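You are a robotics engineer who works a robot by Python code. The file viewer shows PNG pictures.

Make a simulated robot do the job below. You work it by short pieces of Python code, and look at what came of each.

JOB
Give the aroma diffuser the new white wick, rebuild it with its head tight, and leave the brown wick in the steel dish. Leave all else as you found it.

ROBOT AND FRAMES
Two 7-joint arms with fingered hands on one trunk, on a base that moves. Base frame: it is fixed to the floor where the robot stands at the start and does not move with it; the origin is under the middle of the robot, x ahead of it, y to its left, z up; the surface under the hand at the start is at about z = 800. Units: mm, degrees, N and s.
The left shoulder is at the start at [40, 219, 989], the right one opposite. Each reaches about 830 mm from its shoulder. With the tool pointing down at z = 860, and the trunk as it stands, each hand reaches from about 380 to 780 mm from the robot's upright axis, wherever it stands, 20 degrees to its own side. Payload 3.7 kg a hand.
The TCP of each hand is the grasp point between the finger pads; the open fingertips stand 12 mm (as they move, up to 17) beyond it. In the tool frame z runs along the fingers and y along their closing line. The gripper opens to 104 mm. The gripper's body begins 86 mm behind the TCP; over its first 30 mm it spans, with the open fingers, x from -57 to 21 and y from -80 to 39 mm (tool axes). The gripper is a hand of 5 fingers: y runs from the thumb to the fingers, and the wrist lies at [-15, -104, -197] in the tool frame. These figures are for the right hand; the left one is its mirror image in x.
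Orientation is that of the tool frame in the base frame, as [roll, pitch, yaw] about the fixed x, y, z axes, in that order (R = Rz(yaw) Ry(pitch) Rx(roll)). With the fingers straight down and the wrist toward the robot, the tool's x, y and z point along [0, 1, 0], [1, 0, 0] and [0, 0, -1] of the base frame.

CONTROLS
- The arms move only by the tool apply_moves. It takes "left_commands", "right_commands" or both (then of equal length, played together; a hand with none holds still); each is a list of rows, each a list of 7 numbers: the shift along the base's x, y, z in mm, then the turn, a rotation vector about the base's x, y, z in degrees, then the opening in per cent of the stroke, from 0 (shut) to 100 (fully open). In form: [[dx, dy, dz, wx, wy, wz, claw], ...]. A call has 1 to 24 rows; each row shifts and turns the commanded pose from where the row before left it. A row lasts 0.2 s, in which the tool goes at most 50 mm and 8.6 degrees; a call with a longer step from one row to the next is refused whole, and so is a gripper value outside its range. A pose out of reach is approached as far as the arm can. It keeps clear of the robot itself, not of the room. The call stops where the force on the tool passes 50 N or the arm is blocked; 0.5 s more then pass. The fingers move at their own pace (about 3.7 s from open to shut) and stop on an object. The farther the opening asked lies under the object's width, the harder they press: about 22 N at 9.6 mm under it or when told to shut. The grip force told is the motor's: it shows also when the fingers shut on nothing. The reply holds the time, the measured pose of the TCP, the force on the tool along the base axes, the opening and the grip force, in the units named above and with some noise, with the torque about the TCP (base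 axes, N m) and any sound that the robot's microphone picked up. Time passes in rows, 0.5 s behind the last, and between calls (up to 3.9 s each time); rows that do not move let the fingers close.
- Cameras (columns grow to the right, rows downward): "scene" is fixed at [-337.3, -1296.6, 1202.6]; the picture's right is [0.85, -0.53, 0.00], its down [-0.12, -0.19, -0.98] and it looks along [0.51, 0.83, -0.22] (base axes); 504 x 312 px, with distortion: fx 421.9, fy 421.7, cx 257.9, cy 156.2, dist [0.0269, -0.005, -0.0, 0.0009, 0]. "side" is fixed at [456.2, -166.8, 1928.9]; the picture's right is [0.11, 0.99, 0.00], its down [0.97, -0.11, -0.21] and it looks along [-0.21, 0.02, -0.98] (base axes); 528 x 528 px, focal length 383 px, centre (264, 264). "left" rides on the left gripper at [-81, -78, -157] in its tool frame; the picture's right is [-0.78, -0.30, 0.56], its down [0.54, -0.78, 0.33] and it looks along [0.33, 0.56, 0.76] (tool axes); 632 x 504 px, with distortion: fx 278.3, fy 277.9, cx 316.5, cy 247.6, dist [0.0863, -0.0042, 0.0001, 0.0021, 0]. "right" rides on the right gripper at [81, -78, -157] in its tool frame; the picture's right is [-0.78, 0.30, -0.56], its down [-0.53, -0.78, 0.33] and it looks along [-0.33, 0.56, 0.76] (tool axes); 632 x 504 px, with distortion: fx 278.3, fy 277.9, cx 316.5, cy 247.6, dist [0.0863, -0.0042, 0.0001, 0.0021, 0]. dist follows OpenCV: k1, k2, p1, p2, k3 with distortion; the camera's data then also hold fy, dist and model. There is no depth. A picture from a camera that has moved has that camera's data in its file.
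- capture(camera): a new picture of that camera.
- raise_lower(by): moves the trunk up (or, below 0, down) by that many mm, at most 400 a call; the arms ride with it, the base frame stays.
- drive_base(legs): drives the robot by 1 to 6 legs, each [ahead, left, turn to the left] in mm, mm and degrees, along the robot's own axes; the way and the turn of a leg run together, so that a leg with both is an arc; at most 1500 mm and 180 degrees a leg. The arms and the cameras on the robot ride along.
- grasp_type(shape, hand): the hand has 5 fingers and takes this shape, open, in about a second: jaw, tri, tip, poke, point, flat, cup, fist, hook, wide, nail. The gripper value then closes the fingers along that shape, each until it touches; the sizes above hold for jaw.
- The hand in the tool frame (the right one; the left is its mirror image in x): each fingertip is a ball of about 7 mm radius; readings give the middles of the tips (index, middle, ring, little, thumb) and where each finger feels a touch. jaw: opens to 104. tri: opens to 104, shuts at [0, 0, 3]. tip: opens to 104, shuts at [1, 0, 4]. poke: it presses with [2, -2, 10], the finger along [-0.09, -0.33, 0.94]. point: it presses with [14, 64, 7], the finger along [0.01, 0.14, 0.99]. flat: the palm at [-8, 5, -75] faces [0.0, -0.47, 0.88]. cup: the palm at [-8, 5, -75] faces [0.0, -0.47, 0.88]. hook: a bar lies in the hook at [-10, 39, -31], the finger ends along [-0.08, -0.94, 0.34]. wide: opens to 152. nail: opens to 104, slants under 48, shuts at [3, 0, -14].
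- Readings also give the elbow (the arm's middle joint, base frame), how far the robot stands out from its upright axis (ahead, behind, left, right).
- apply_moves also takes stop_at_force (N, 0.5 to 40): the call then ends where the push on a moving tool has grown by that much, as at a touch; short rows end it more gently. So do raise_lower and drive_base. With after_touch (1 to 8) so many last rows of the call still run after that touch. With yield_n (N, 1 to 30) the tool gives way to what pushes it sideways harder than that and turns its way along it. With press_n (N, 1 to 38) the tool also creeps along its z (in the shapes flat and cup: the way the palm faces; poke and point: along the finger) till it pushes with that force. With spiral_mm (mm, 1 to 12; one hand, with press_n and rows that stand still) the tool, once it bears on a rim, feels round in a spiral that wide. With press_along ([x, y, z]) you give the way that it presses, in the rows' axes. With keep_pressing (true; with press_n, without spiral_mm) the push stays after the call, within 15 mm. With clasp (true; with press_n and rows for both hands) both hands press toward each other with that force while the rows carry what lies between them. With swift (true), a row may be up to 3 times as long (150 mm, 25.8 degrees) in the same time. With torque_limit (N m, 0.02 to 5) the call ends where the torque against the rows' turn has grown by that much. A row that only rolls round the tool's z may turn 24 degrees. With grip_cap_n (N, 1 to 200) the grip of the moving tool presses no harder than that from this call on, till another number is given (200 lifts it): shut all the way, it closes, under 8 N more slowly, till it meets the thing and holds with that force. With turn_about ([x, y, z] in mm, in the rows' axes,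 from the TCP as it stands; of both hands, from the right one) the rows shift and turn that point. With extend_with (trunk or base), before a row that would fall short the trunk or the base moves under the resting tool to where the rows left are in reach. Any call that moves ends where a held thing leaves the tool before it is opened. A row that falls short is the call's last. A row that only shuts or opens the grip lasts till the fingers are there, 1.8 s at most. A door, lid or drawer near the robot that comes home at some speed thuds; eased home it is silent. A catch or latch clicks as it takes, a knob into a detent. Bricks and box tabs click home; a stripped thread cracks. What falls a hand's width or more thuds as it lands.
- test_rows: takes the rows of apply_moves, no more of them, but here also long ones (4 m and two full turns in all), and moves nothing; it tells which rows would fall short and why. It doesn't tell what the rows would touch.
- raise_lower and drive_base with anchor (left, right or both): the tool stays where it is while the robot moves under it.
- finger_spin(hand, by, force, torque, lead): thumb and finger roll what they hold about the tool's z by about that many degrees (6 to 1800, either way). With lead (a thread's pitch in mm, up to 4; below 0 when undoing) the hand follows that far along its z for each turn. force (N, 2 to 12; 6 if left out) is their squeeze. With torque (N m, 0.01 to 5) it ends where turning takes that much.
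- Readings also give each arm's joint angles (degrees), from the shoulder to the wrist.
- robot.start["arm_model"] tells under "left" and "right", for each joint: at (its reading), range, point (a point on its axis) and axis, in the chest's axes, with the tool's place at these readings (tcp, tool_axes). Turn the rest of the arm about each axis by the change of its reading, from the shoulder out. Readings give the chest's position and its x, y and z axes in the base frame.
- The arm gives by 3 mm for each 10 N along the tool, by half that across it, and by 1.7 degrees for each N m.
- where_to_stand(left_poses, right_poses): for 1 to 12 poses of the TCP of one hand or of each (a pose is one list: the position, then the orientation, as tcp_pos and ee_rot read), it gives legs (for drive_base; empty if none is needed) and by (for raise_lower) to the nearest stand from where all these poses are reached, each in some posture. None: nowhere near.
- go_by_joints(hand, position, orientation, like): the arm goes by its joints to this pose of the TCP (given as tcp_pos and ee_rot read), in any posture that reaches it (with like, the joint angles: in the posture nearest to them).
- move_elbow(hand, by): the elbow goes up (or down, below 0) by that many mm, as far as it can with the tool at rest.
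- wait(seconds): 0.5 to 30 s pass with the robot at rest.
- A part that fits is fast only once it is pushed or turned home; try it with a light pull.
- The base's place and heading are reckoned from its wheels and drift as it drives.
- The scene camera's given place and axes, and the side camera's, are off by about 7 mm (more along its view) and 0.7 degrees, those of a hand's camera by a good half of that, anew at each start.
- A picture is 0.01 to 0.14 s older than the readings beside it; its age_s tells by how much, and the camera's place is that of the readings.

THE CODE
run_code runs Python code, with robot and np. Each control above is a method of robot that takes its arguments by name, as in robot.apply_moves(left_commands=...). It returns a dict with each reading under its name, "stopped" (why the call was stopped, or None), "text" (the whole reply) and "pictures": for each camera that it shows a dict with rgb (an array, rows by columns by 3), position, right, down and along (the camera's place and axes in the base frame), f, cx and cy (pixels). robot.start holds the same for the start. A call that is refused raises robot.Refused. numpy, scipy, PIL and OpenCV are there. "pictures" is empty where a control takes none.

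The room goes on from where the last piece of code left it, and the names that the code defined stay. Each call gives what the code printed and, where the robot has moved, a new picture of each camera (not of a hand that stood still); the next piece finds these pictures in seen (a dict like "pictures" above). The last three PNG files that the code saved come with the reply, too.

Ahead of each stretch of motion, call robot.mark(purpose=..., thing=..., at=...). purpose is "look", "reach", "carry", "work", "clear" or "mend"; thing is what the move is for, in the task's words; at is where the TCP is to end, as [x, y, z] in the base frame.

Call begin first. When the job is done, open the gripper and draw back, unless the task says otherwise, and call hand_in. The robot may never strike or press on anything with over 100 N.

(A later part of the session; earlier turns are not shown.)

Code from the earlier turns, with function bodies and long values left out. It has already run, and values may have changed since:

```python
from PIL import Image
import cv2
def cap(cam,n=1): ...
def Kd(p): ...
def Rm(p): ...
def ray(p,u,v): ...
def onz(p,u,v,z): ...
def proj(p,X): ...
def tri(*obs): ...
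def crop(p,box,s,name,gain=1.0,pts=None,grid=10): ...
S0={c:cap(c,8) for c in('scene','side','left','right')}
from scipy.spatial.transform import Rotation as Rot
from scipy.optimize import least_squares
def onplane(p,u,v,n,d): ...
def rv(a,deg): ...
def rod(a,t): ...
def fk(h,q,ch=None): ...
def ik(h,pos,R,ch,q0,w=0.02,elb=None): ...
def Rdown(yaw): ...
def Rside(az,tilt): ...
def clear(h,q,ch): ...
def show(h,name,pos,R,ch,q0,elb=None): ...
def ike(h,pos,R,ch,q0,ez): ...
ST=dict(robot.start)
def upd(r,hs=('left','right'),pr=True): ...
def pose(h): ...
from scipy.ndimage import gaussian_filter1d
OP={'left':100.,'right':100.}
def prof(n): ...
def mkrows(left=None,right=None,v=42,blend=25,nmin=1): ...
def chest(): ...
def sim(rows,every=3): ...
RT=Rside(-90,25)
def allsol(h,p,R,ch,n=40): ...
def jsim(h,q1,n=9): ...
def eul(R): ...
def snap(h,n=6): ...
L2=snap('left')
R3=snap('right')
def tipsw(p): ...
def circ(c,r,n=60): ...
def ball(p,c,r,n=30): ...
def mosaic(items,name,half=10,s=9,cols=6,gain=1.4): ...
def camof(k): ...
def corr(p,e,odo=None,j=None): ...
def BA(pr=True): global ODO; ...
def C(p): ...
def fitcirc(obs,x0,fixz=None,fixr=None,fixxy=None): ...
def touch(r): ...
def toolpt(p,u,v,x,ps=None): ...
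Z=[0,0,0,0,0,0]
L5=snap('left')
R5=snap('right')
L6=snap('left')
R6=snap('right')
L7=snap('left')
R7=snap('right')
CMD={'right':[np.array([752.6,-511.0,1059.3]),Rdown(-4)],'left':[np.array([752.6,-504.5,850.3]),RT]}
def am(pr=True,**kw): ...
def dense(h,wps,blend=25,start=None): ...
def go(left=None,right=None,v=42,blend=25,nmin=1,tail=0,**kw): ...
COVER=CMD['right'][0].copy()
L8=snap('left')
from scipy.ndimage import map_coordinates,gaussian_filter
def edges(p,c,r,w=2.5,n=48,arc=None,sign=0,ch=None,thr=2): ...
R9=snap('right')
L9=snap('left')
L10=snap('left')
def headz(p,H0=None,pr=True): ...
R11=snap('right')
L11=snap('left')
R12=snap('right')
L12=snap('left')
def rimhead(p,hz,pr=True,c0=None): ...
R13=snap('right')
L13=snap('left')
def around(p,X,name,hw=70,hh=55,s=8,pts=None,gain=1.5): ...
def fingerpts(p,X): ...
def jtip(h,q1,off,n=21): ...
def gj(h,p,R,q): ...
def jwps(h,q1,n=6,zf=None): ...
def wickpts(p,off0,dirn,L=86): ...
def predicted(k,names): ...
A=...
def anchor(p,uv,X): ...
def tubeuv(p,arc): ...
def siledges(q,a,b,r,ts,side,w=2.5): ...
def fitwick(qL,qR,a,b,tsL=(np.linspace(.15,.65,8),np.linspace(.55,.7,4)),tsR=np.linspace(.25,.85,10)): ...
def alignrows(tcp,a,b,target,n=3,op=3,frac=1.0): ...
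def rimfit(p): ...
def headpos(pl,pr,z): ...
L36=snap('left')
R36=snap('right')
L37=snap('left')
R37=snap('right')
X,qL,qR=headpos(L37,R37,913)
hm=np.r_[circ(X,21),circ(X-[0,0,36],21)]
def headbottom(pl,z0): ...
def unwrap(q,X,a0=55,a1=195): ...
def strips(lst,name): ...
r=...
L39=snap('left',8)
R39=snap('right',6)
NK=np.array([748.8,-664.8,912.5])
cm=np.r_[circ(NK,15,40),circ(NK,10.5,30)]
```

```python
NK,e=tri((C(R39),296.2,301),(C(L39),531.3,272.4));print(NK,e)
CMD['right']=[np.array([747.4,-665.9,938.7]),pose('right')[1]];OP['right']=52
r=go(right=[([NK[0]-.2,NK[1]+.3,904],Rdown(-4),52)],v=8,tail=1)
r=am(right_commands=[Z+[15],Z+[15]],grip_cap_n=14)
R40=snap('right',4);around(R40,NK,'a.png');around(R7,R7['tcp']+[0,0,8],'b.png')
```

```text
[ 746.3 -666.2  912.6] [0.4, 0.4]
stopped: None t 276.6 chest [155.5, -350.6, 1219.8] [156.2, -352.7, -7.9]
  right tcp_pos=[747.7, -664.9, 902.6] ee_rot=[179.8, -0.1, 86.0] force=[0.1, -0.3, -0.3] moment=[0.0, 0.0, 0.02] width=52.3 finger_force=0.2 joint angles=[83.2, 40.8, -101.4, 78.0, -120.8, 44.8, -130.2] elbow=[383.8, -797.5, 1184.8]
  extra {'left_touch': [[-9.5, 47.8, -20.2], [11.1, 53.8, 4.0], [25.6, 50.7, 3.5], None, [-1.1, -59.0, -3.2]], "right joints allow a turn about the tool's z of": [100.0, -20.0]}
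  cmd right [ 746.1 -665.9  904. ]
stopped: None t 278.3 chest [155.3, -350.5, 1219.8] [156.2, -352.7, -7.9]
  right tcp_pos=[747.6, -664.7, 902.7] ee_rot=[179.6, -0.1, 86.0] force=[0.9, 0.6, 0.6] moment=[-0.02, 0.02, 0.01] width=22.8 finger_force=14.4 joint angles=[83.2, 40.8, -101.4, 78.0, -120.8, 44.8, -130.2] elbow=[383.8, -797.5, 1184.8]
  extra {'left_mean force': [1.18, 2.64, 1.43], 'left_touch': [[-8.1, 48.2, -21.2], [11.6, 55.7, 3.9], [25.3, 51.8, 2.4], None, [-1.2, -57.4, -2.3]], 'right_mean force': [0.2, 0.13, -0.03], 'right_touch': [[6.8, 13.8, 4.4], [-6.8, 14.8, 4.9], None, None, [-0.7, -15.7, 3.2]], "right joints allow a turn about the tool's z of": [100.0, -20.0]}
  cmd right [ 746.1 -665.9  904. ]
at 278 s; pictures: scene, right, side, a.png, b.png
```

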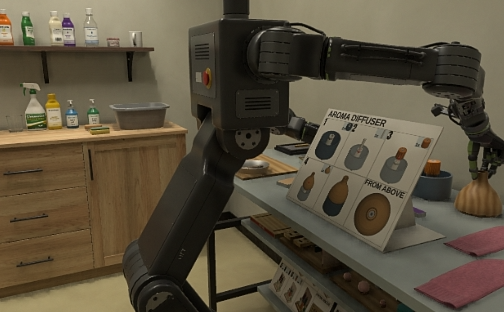

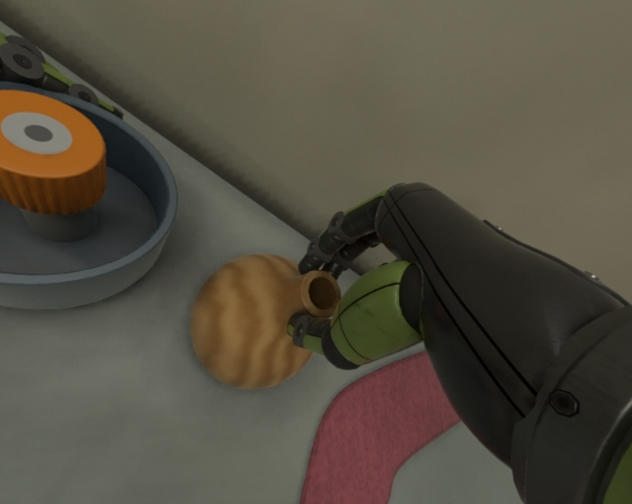

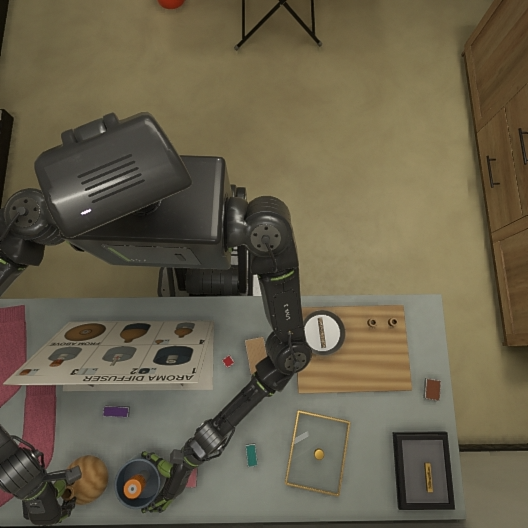

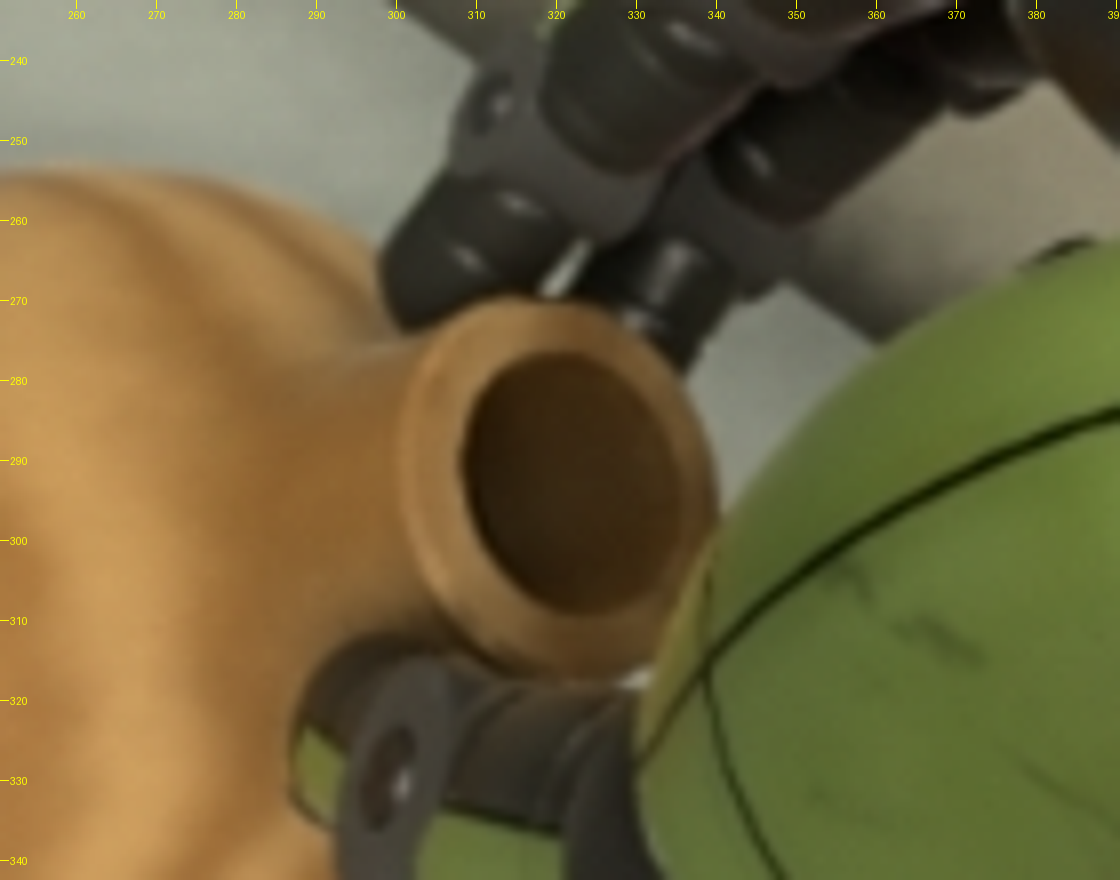

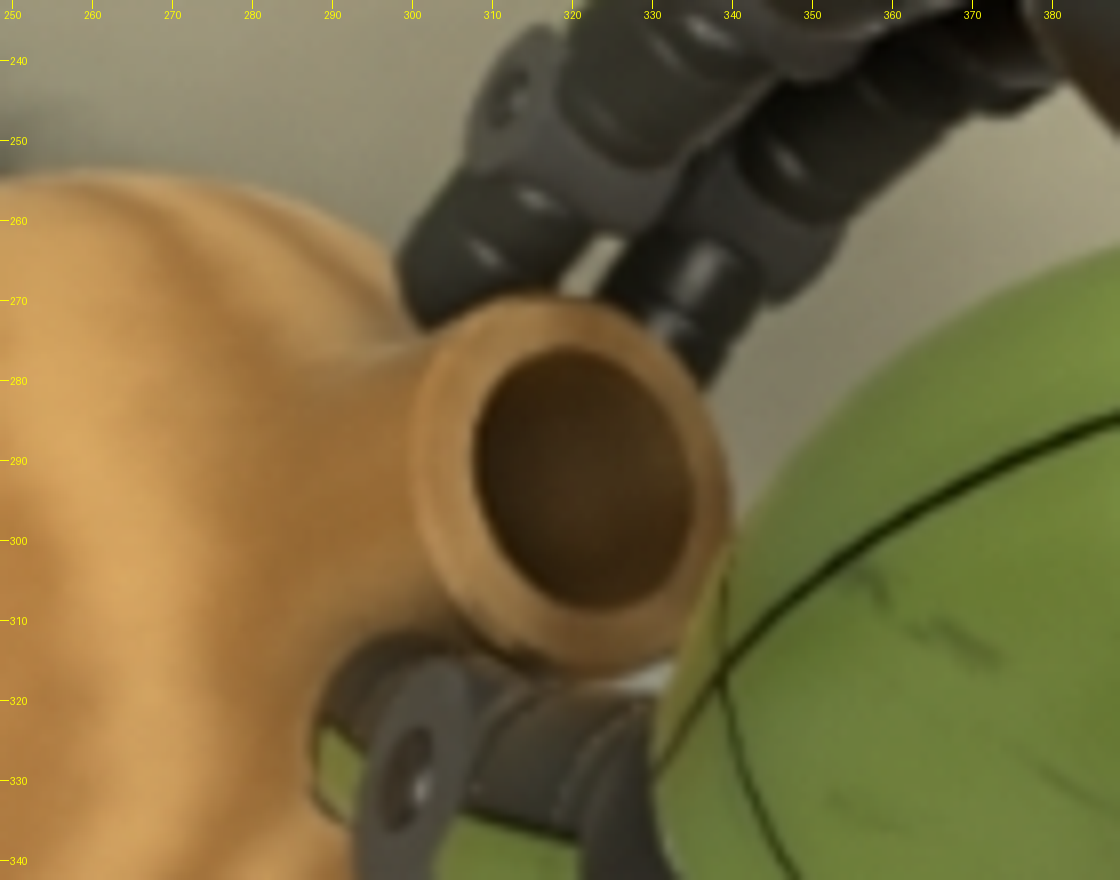

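```python
hc=onz(C(R40),*headz(R39,[*A,911])[0],911) if False else None
robot.mark(purpose='carry',thing='diffuser cover',at=[753.3,-510.5,968])
CMD['right'][0]=np.array([747.0,-665.2,903.3])
r=go(right=[([747.5,-665,1042],Rdown(-4),15),([753.3,-510.7,1042],None,15),([753.3,-510.7,981],None,15)],v=30,blend=14,tail=1)
L41=snap('left');R41=snap('right')
def neckuv(p,z):
    q=C(p);x=np.array([*p['tcp'][:2],z,10.6]) if p['hand']=='right' else np.array([*A,z,10.6])
    for w in(4,2.5,1.5):
        e=edges(q,x[:3],x[3],w,36,None,ch=[1,.5,0]);x,rm=fitcirc([(q,e)],x,fixz=z)
    return x
print(neckuv(R41,R41['tcp'][2]+9),neckuv(R6,R6['tcp'][2]+8.4))
crop(L41,(230,90,570,440),3.2,'a.png',1.8,grid=20,pts=proj(C(L41),np.r_[circ([*A,872],57),circ([*A,872],52.2)]))
crop(R41,(160,230,360,410),5.5,'b.png',1.8,grid=20,pts=proj(C(R41),np.r_[circ([*A,872],57),circ([*A,872],52.2)]))
```

```text
stopped: None t 281.8 chest [155.1, -351.4, 1218.3] [156.2, -352.7, -7.9]
  right tcp_pos=[752.3, -510.0, 980.4] ee_rot=[179.8, 0.3, 86.1] force=[0.2, 1.1, 0.0] moment=[0.0, -0.06, -0.01] width=22.9 finger_force=13.9 joint angles=[92.2, 24.5, -100.6, 82.5, -120.8, 61.4, -114.7] elbow=[440.2, -728.0, 1226.6]
  extra {'left_touch': [[-8.2, 48.1, -20.5], [10.8, 55.0, 3.5], [25.3, 52.3, 3.5], None, [-0.7, -57.6, -2.3]], 'right_touch': [[5.5, 14.2, 3.8], [-7.0, 15.2, 5.0], None, None, [-0.6, -16.0, 2.9]], "right joints allow a turn about the tool's z of": [90.0, -30.0]}
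  cmd right [ 753.3 -510.7  981. ]
[ 750.57 -513.46  989.4    10.96] [ 751.75 -512.37  976.8    10.93]
at 282 s; pictures: scene, right, side, a.png, b.png
```

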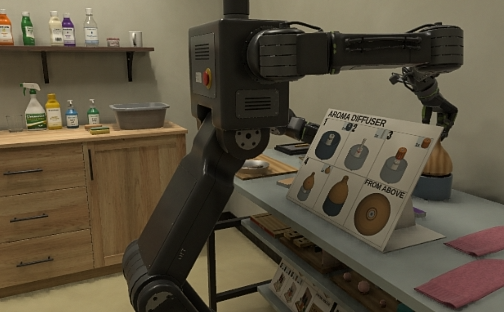

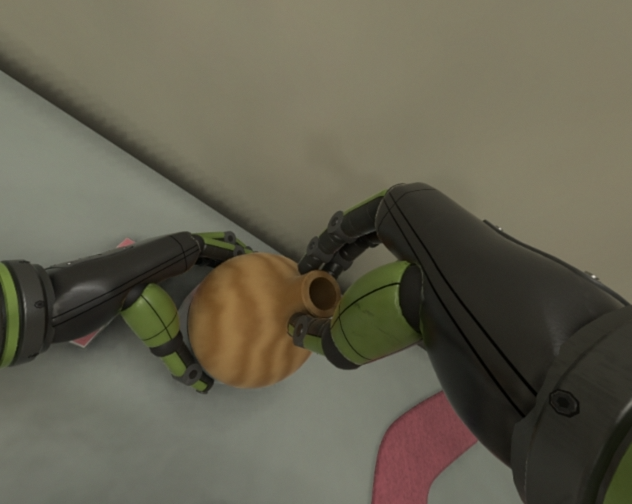

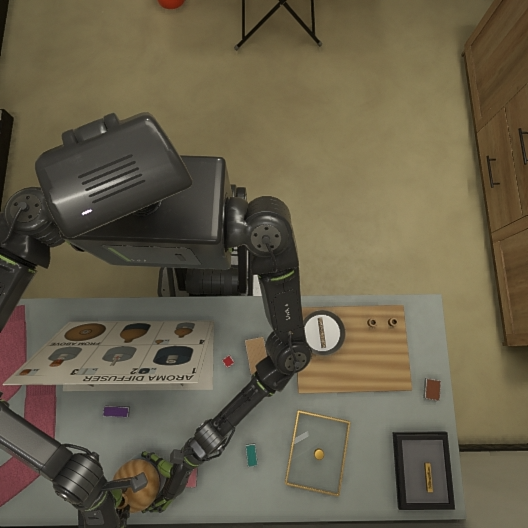

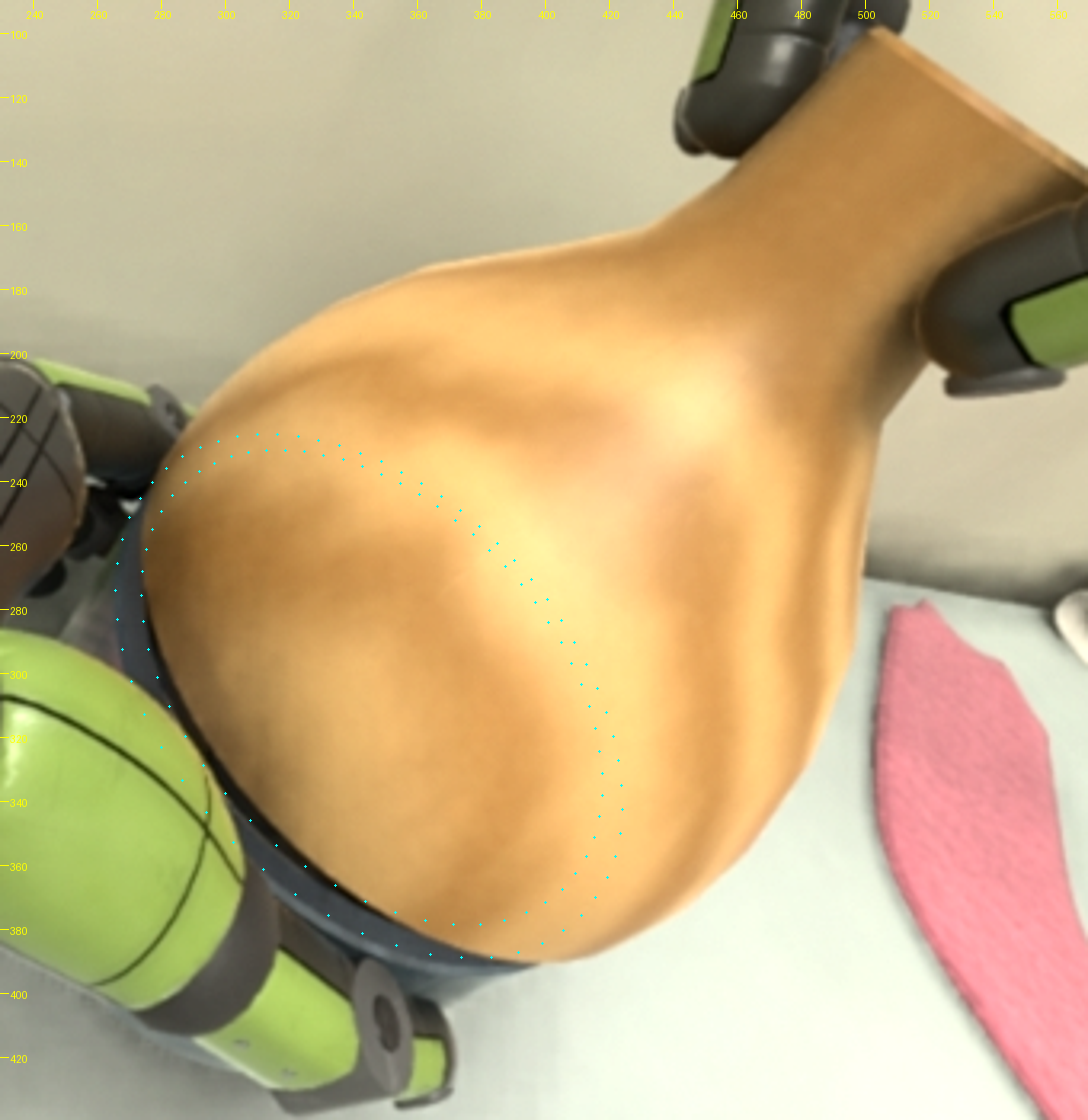

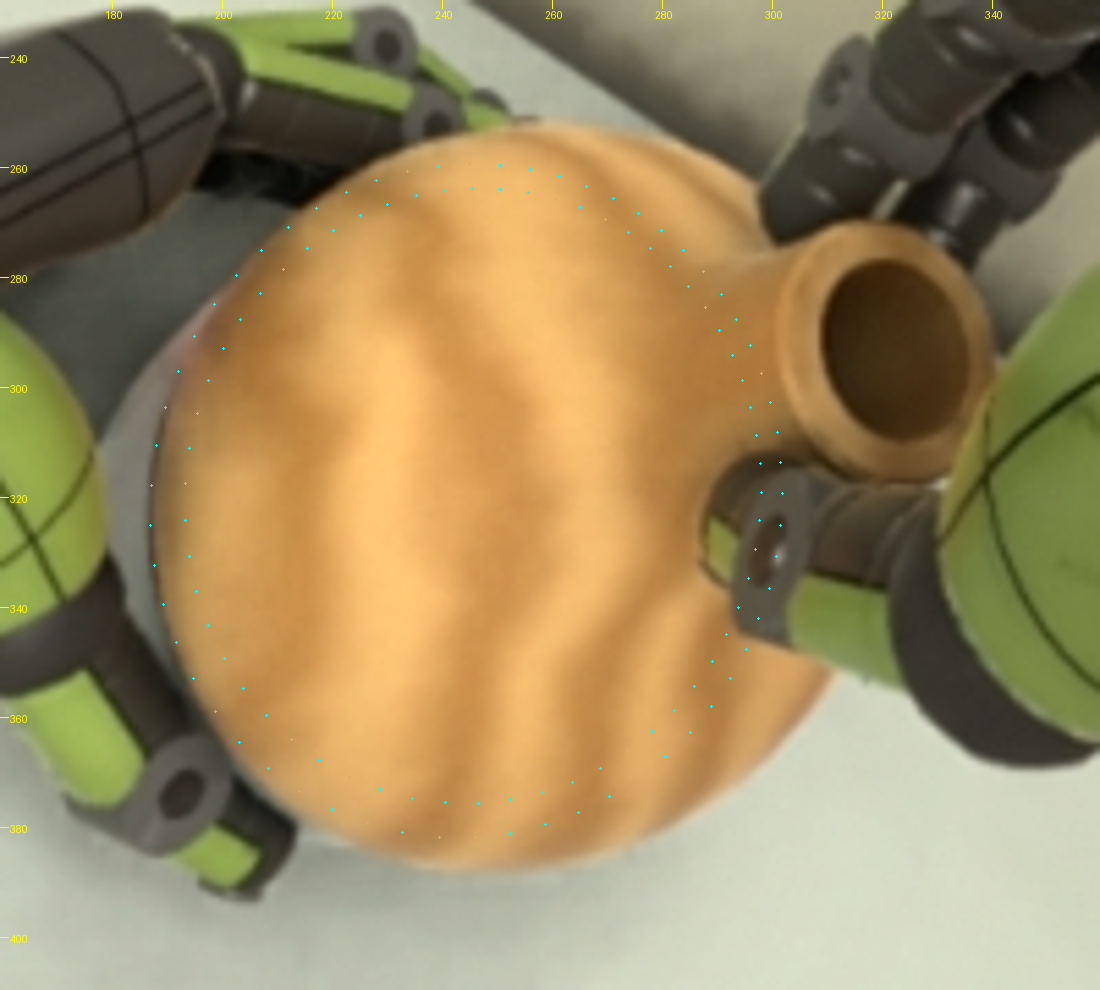

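```python
def silh(p,seed,keep):
    a=gaussian_filter(p['rgb'].astype(float),(.5,.5,0));g=(a[...,0]-a[...,2])/(a[...,0]+8)
    n,lab=cv2.connectedComponents((g>.36).astype(np.uint8));mk=(lab==lab[seed[1],seed[0]]).astype(np.uint8)
    c=max(cv2.findContours(mk,cv2.RETR_EXTERNAL,cv2.CHAIN_APPROX_NONE)[0],key=len)[:,0].astype(float)
    cs=gaussian_filter1d(c,3,axis=0,mode='wrap');t=np.roll(cs,-2,0)-np.roll(cs,2,0);nn=np.c_[t[:,1],-t[:,0]];nn/=np.linalg.norm(nn,axis=1)[:,None]
    if ((cs-cs.mean(0))*nn).sum()<0: nn=-nn
    d=a[...,0]-a[...,2];s=np.arange(-2.5,3,.1);out=[]
    from scipy.ndimage import spline_filter
    df=spline_filter(d)
    for u,m_ in zip(cs[::5],nn[::5]):
        if not keep(u): continue
        pp=u+s[:,None]*m_;gr=-np.gradient(map_coordinates(df,[pp[:,1],pp[:,0]],order=3,prefilter=False));j=gr.argmax()
        if 1<j<len(s)-2: out.append(pp[j])
    return np.array(out)
def rays(q,uv): return q['position'],np.array([ray(q,*u)[1] for u in uv])
ZK=np.array([0,8,16,24,32,40,48,56,64,72,80,90,103.]);ZS=np.linspace(0,103,207)
def sres(o,D_,c,w,rk):
    R=Rot.from_rotvec(np.radians([w[0],w[1],0])).as_matrix();o=(o-c)@R;D_=D_@R
    ok=np.abs(D_[:,2])>1e-3;t=(ZS[None]-o[2])/D_[:,2:3];rr=np.hypot(o[0]+t*D_[:,:1],o[1]+t*D_[:,1:2])
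    r_=np.interp(ZS,ZK,rk);sl=np.gradient(r_,ZS)
    return ((rr-r_)/np.sqrt(1+gaussian_filter1d(sl,6)**2)).min(1)
s2=silh(L2,(420,330),lambda u:u[0]<478 or u[1]>285);s3=silh(R3,(210,330),lambda u:True)
r2=rays(C(L2),s2);r3=rays(C(R3),s3)
rk0=np.array([57,57,56.5,55,52,47,41,34,27,21,17.5,16,15.5])
f=lambda x:np.r_[sres(*r2,np.r_[x[:2],872.3],[0,0],x[2:]),sres(*r3,np.r_[x[:2],872.3],[0,0],x[2:]),.15*np.diff(x[2:],2)]
s=least_squares(f,np.r_[752.3,-511.3,rk0],loss='soft_l1',f_scale=.4);RK=s.x[2:];print(s.x.round(1),np.std(s.fun))
def coverfit(qL,pl,qR,pr_):
    a=silh(pl,(380,280),lambda u:(u[0]<452 and u[1]>150) or u[1]>215);b=silh(pr_,(240,320),lambda u:(u[0]<292 and not(u[0]>280 and 300<u[1]<355)) or u[1]>358)
    ra,rb=rays(qL,a),rays(qR,b)
    xn=neckuv(pr_,pr_['tcp'][2]+9);un=proj(C(pr_),xn[:3])[0]
    def f(x):
        top=x[:3]+Rot.from_rotvec(np.radians([x[3],x[4],0])).apply([0,0,104.5])
        return np.r_[sres(*ra,x[:3],x[3:5],RK),sres(rb[0]+x[5:8],rb[1],x[:3],x[3:5],RK),2*(proj(qR,top-x[5:8])[0]-un),x[5:8]*.5]
    s=least_squares(f,np.r_[A,pr_['tcp'][2]-96,0,0,0,0,0],loss='soft_l1',f_scale=.4)
    print('bottom rel',(s.x[:3]-[*A,872.3]).round(2),'tilt',s.x[3:5].round(2),'camshift',s.x[5:].round(1),'rms',np.std(s.fun).round(2),len(a),len(b));return s.x
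def withrgb(q,p): q=dict(q);q['rgb']=p['rgb'];return q
qL39=anchor(L39,rimfit(L39),[*A,872.])
print('seated ref');coverfit(C(L6),L6,C(R6),R6);coverfit(C(L5),L5,C(R5),R5)
print('now');xc=coverfit(withrgb(qL39,L41),L41,C(R41),R41)
for p in(L39,L41):
    q=withrgb(qL39,p);e=edges(q,[*A,872],57,2.5,90,lambda uv,a:(uv[0]<275 and 250<uv[1]<285) or (312<uv[0]<390 and uv[1]>360 and not 335<uv[0]<352));print(fitcirc([(q,e)],[*A,872,57],fixz=872,fixr=57),len(e))
```

```text
[ 752.  -511.3   57.4   57.8   56.3   54.2   51.2   47.2   42.6   36.1
   28.3   21.1   17.2   16.1   15.8] 0.3473738495263206
seated ref
bottom rel [-9.31 17.15  2.41] tilt [ 0.21 -2.87] camshift [-8.1 17.4 -0.8] rms 6.75 171 63
bottom rel [-9.26 16.95  0.76] tilt [ 0.29 -2.73] camshift [-8.8 16.7 -0.9] rms 5.77 159 57
now
bottom rel [-7.03 14.38 14.95] tilt [-0.61 -1.96] camshift [-3.6 13.6 -1.5] rms 8.67 184 56
(array([ 752.02, -511.21,  872.  ,   57.  ]), np.float64(0.96)) 16
(array([ 753.03, -510.57,  872.  ,   57.  ]), np.float64(0.79)) 11
at 282 s; pictures: none, as the robot has not moved
```

```python
def silh(p,seed,keep):
    a=gaussian_filter(p['rgb'].astype(float),(.5,.5,0));g=(a[...,0]-a[...,2])/(a[...,0]+8)
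    mk0=((g>.24)&(a[...,0]-a[...,1]>.12*a[...,0])&(a[...,1]-a[...,2]>.06*a[...,0])).astype(np.uint8)
    n,lab=cv2.connectedComponents(cv2.morphologyEx(mk0,cv2.MORPH_OPEN,np.ones((5,5),np.uint8)));mk=(lab==lab[seed[1],seed[0]]).astype(np.uint8)
    c=max(cv2.findContours(mk,cv2.RETR_EXTERNAL,cv2.CHAIN_APPROX_NONE)[0],key=len)[:,0].astype(float)
    cs=gaussian_filter1d(c,3,axis=0,mode='wrap');t=np.roll(cs,-2,0)-np.roll(cs,2,0);nn=np.c_[t[:,1],-t[:,0]];nn/=np.linalg.norm(nn,axis=1)[:,None]
    if ((cs-cs.mean(0))*nn).sum()<0: nn=-nn
    d=a[...,0]-a[...,2];s=np.arange(-2.5,3,.1);out=[]
    from scipy.ndimage import spline_filter
    df=spline_filter(d)
    for u,m_ in zip(cs[::5],nn[::5]):
        if not keep(u): continue
        pp=u+s[:,None]*m_;gr=-np.gradient(map_coordinates(df,[pp[:,1],pp[:,0]],order=3,prefilter=False));j=gr.argmax()
        if 1<j<len(s)-2: out.append(pp[j])
    return np.array(out)
crop(L41,(230,90,570,440),3,'a.png',1.2,grid=20,pts=silh(L41,(380,280),lambda u:(u[0]<452 and u[1]>150) or u[1]>215))
crop(R41,(160,230,360,410),5,'b.png',1.2,grid=20,pts=silh(R41,(240,320),lambda u:(u[0]<292 and not(u[0]>280 and 300<u[1]<355)) or u[1]>358))
print('seated ref');coverfit(C(L6),L6,C(R6),R6);coverfit(C(L5),L5,C(R5),R5)
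print('now');xc=coverfit(withrgb(qL39,L41),L41,C(R41),R41)
```

```text
seated ref
bottom rel [-2.66  1.66  1.19] tilt [ 0.33 -0.61] camshift [-1.1  1.3 -1.2] rms 3.97 133 55
bottom rel [-2.6   4.65  0.18] tilt [ 0.45 -1.1 ] camshift [-2.   4.1 -0.4] rms 6.84 143 60
now
bottom rel [-1.47  1.98 14.69] tilt [0.87 0.  ] camshift [ 2.2  1.1 -0.8] rms 0.24 113 58
at 282 s; pictures: a.png, b.png
```

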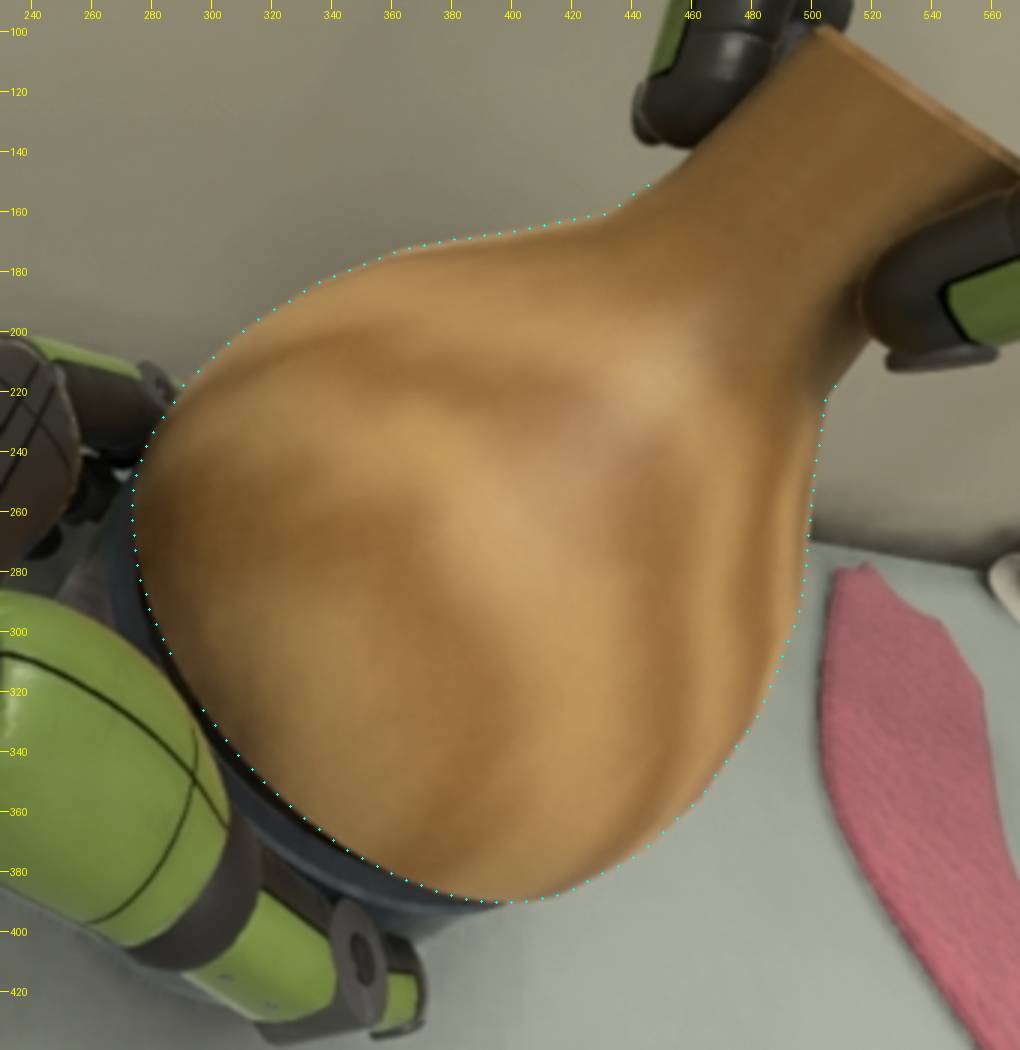

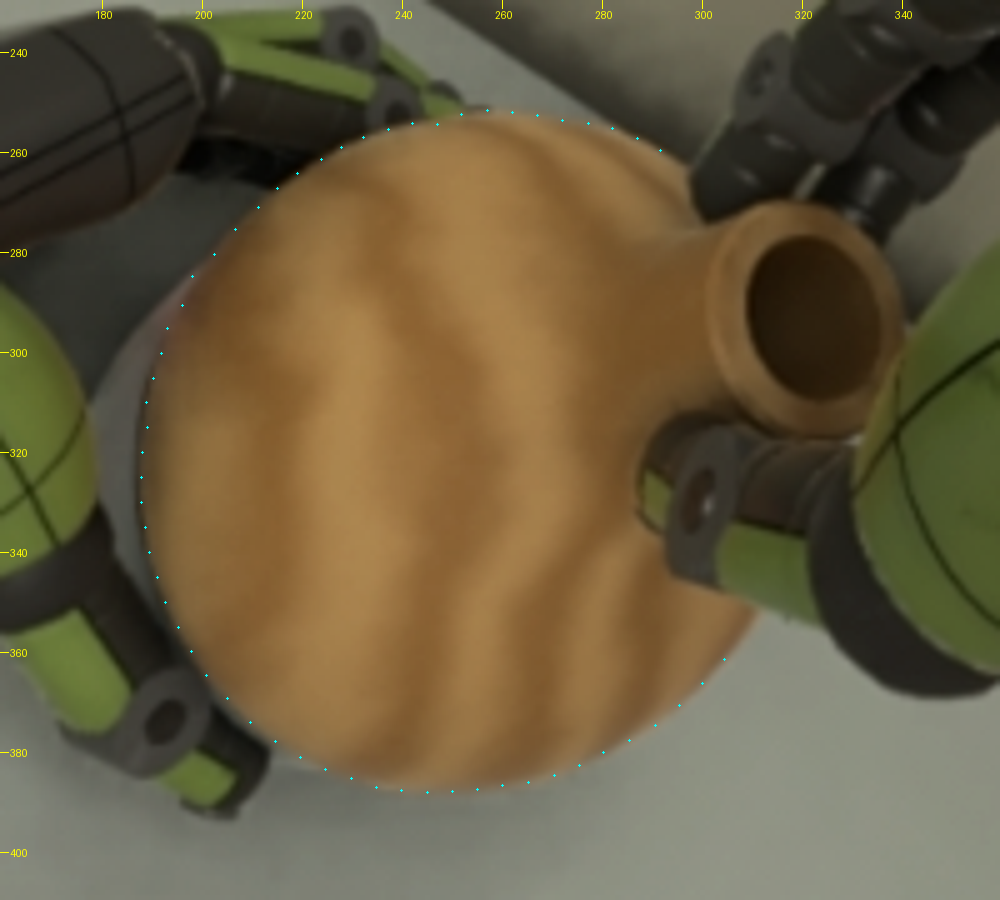

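```python
r=am(right_commands=[[.7,0,-2,-.7,0,0,15]]+[[0,0,-2,0,0,0,15]]*8,stop_at_force=3)
L42=snap('left');R42=snap('right');xc=coverfit(withrgb(qL39,L42),L42,C(R42),R42)
crop(L42,(230,90,570,440),3,'a.png',1.8,grid=20);crop(cap('scene',5),(400,125,470,210),10,'b.png',1.6,grid=5)
```

```text
stopped: stopped in row 9 (right hand): the force on the tool changed by as much as was asked; the commanded pose now lies on the row's line, as far along as the tool got t 284.4 chest [154.9, -351.4, 1218.3] [156.2, -352.7, -7.9]
  right tcp_pos=[753.9, -510.7, 966.5] ee_rot=[179.7, 0.9, 86.0] force=[0.1, -0.3, -0.4] moment=[0.02, -0.05, 0.0] width=22.9 finger_force=13.3 joint angles=[90.9, 23.7, -101.4, 81.3, -122.4, 60.5, -114.1] elbow=[443.2, -720.0, 1221.3]
  extra {'left_touch': [[-7.7, 49.7, -20.8], [10.0, 55.6, 3.7], [25.9, 52.1, 2.8], None, [-1.1, -57.4, -1.8]], 'right_touch': [[5.6, 13.9, 3.7], [-7.5, 14.3, 4.8], None, None, [0.1, -16.6, 2.4]], "right joints allow a turn about the tool's z of": [90.0, -30.0], 'stopped in row 9 (right hand)': "the force on the tool changed by as much as was asked; the commanded pose now lies on the row's line, as far along as the tool got"}
  cmd right [ 753.9 -510.7  966.5]
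bottom rel [1.23 0.94 0.74] tilt [ 0.13 -0.28] camshift [ 0.9  0.8 -0.9] rms 3.18 127 69
at 284 s; pictures: scene, right, side, a.png, b.png
```

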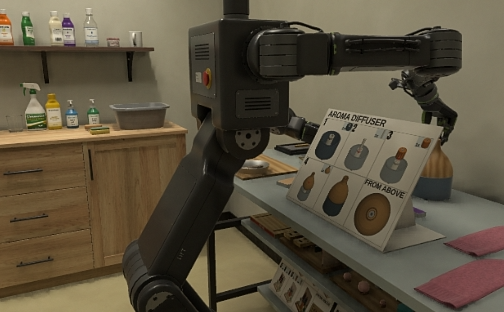

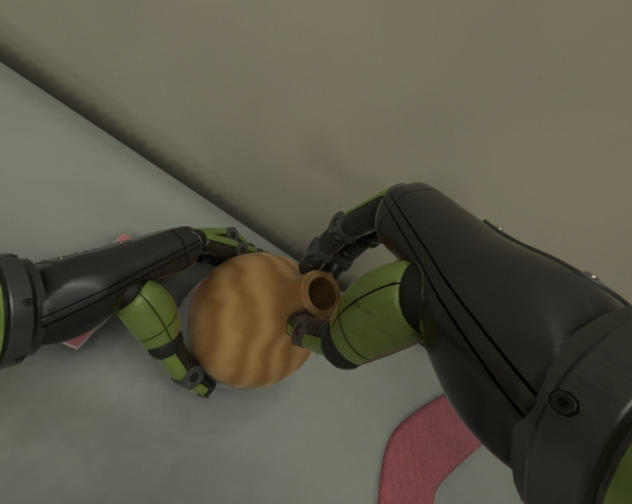

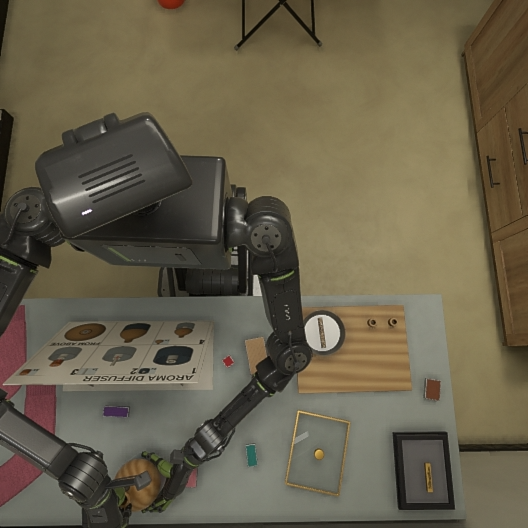

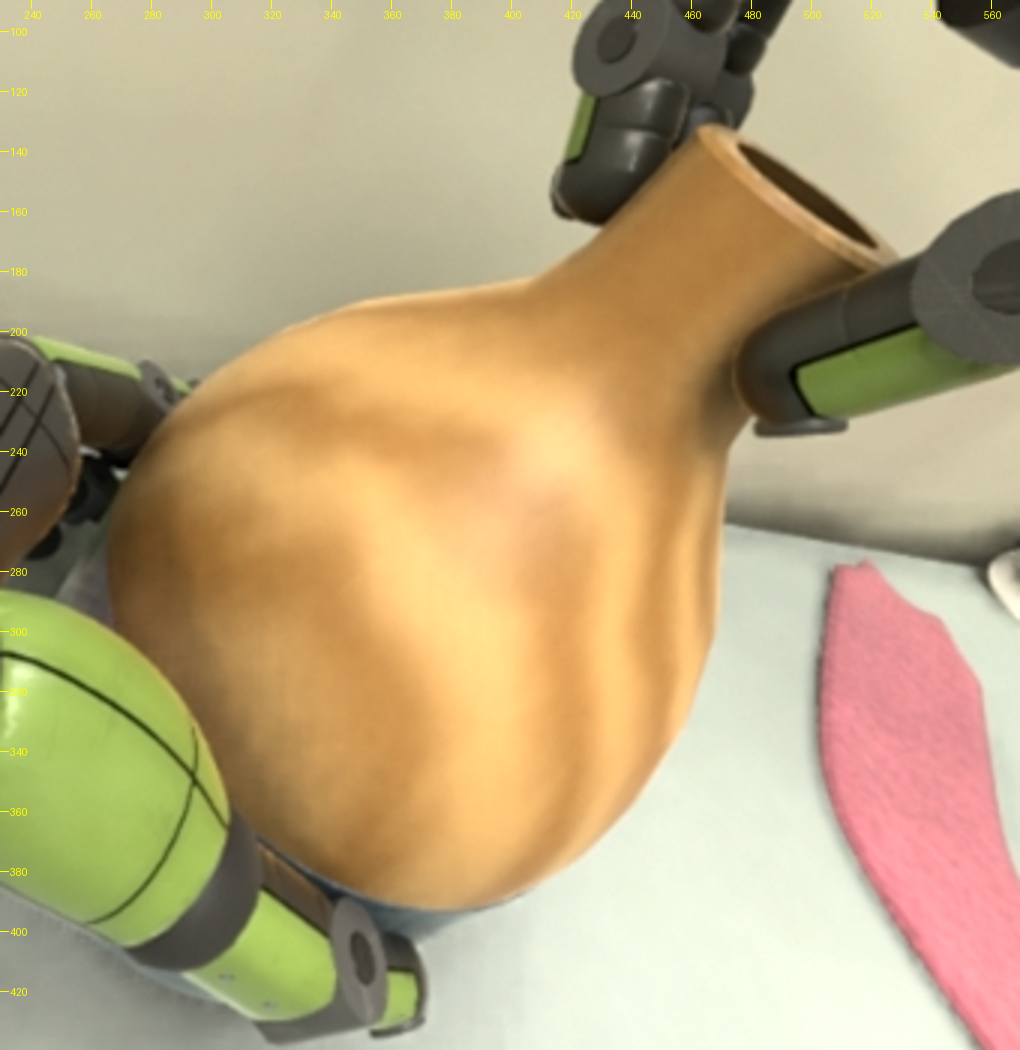

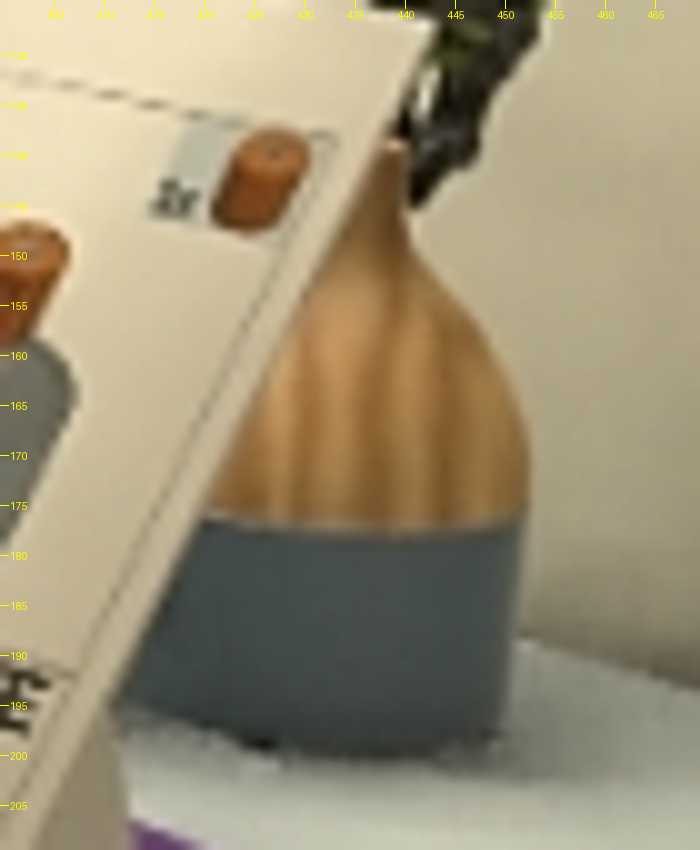

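```python
robot.mark(purpose='clear',thing='aroma diffuser',at=[735,-505,1110])
CMD['left']=list(pose('left'))
r=am(left_commands=[Z+[95]],right_commands=[Z+[60]])
r=go(left=[(CMD['left'][0]-75*RT[:,2],None,100),([735,-345,945],None,100)],right=[([753,-510.7,1020],None,80),([735,-505,1110],None,100)],v=30,blend=12)
F={c:cap(c,6) for c in('scene','side')};L43=snap('left');R43=snap('right')
crop(L43,(280,220,560,460),4,'a.png',1.5,grid=0)
def pair(c,box,s,name):
    a=[Image.fromarray(np.clip(p[c]['rgb']*1.3,0,255).astype(np.uint8)).crop(box) for p in(S0,F)];w,h=a[0].size
    M=Image.new('RGB',(w,2*h));M.paste(a[0],(0,0));M.paste(a[1],(0,h));M.resize((int(w*s),int(2*h*s)),Image.BICUBIC).save(name)
pair('side',(0,285,480,528),2.3,'b.png');pair('scene',(260,100,504,270),3.4,'c.png')
```

```text
stopped: None t 285.9 chest [155.2, -351.7, 1218.3] [156.2, -352.7, -7.9]
  left tcp_pos=[755.7, -499.9, 851.6] ee_rot=[-179.5, 64.7, 90.3] force=[0.1, -0.3, 0.2] moment=[0.02, -0.02, -0.02] width=144.4 finger_force=0.1 joint angles=[47.1, 14.8, -70.5, 60.1, 44.4, -5.0, 80.8] elbow=[457.2, -109.7, 1011.2]
  right tcp_pos=[753.9, -510.6, 966.3] ee_rot=[179.7, 0.9, 86.0] force=[0.0, 0.6, -0.9] moment=[0.0, 0.0, 0.05] width=64.3 finger_force=0.1 joint angles=[90.9, 23.7, -101.4, 81.4, -122.4, 60.6, -114.1] elbow=[443.2, -720.0, 1221.3]
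  extra {'left_mean force': [0.01, 0.54, 0.3], 'right_mean force': [0.24, 0.04, 0.02], "left joints allow a turn about the tool's z of": [40.0, -90.0], "right joints allow a turn about the tool's z of": [90.0, -30.0]}
  cmd left [ 755.4 -499.6  851.4]
  cmd right [ 753.9 -510.7  966.5]
stopped: None t 288.7 chest [154.7, -348.9, 1219.9] [156.2, -352.7, -7.9]
  left tcp_pos=[734.8, -341.4, 943.2] ee_rot=[-179.5, 64.8, 90.3] force=[0.1, -0.1, 0.6] moment=[0.01, -0.01, 0.0] width=151.8 finger_force=0.1 joint angles=[53.9, 47.2, -75.9, 91.3, 57.2, -7.7, 82.8] elbow=[437.1, 54.4, 1086.2]
  right tcp_pos=[734.4, -505.9, 1109.1] ee_rot=[179.7, 1.0, 86.0] force=[-0.1, -0.6, 0.1] moment=[-0.03, -0.01, -0.04] width=97.7 finger_force=0.1 joint angles=[104.1, 25.4, -94.5, 85.3, -109.8, 73.0, -120.2] elbow=[429.9, -727.5, 1289.9]
  extra {"left joints allow a turn about the tool's z of": [90.0, -140.0], "right joints allow a turn about the tool's z of": [90.0, -30.0]}
  cmd left [ 735. -345.  945.]
  cmd right [ 735. -505. 1110.]
at 297 s; pictures: scene, right, left, side, a.png, b.png, c.png
```

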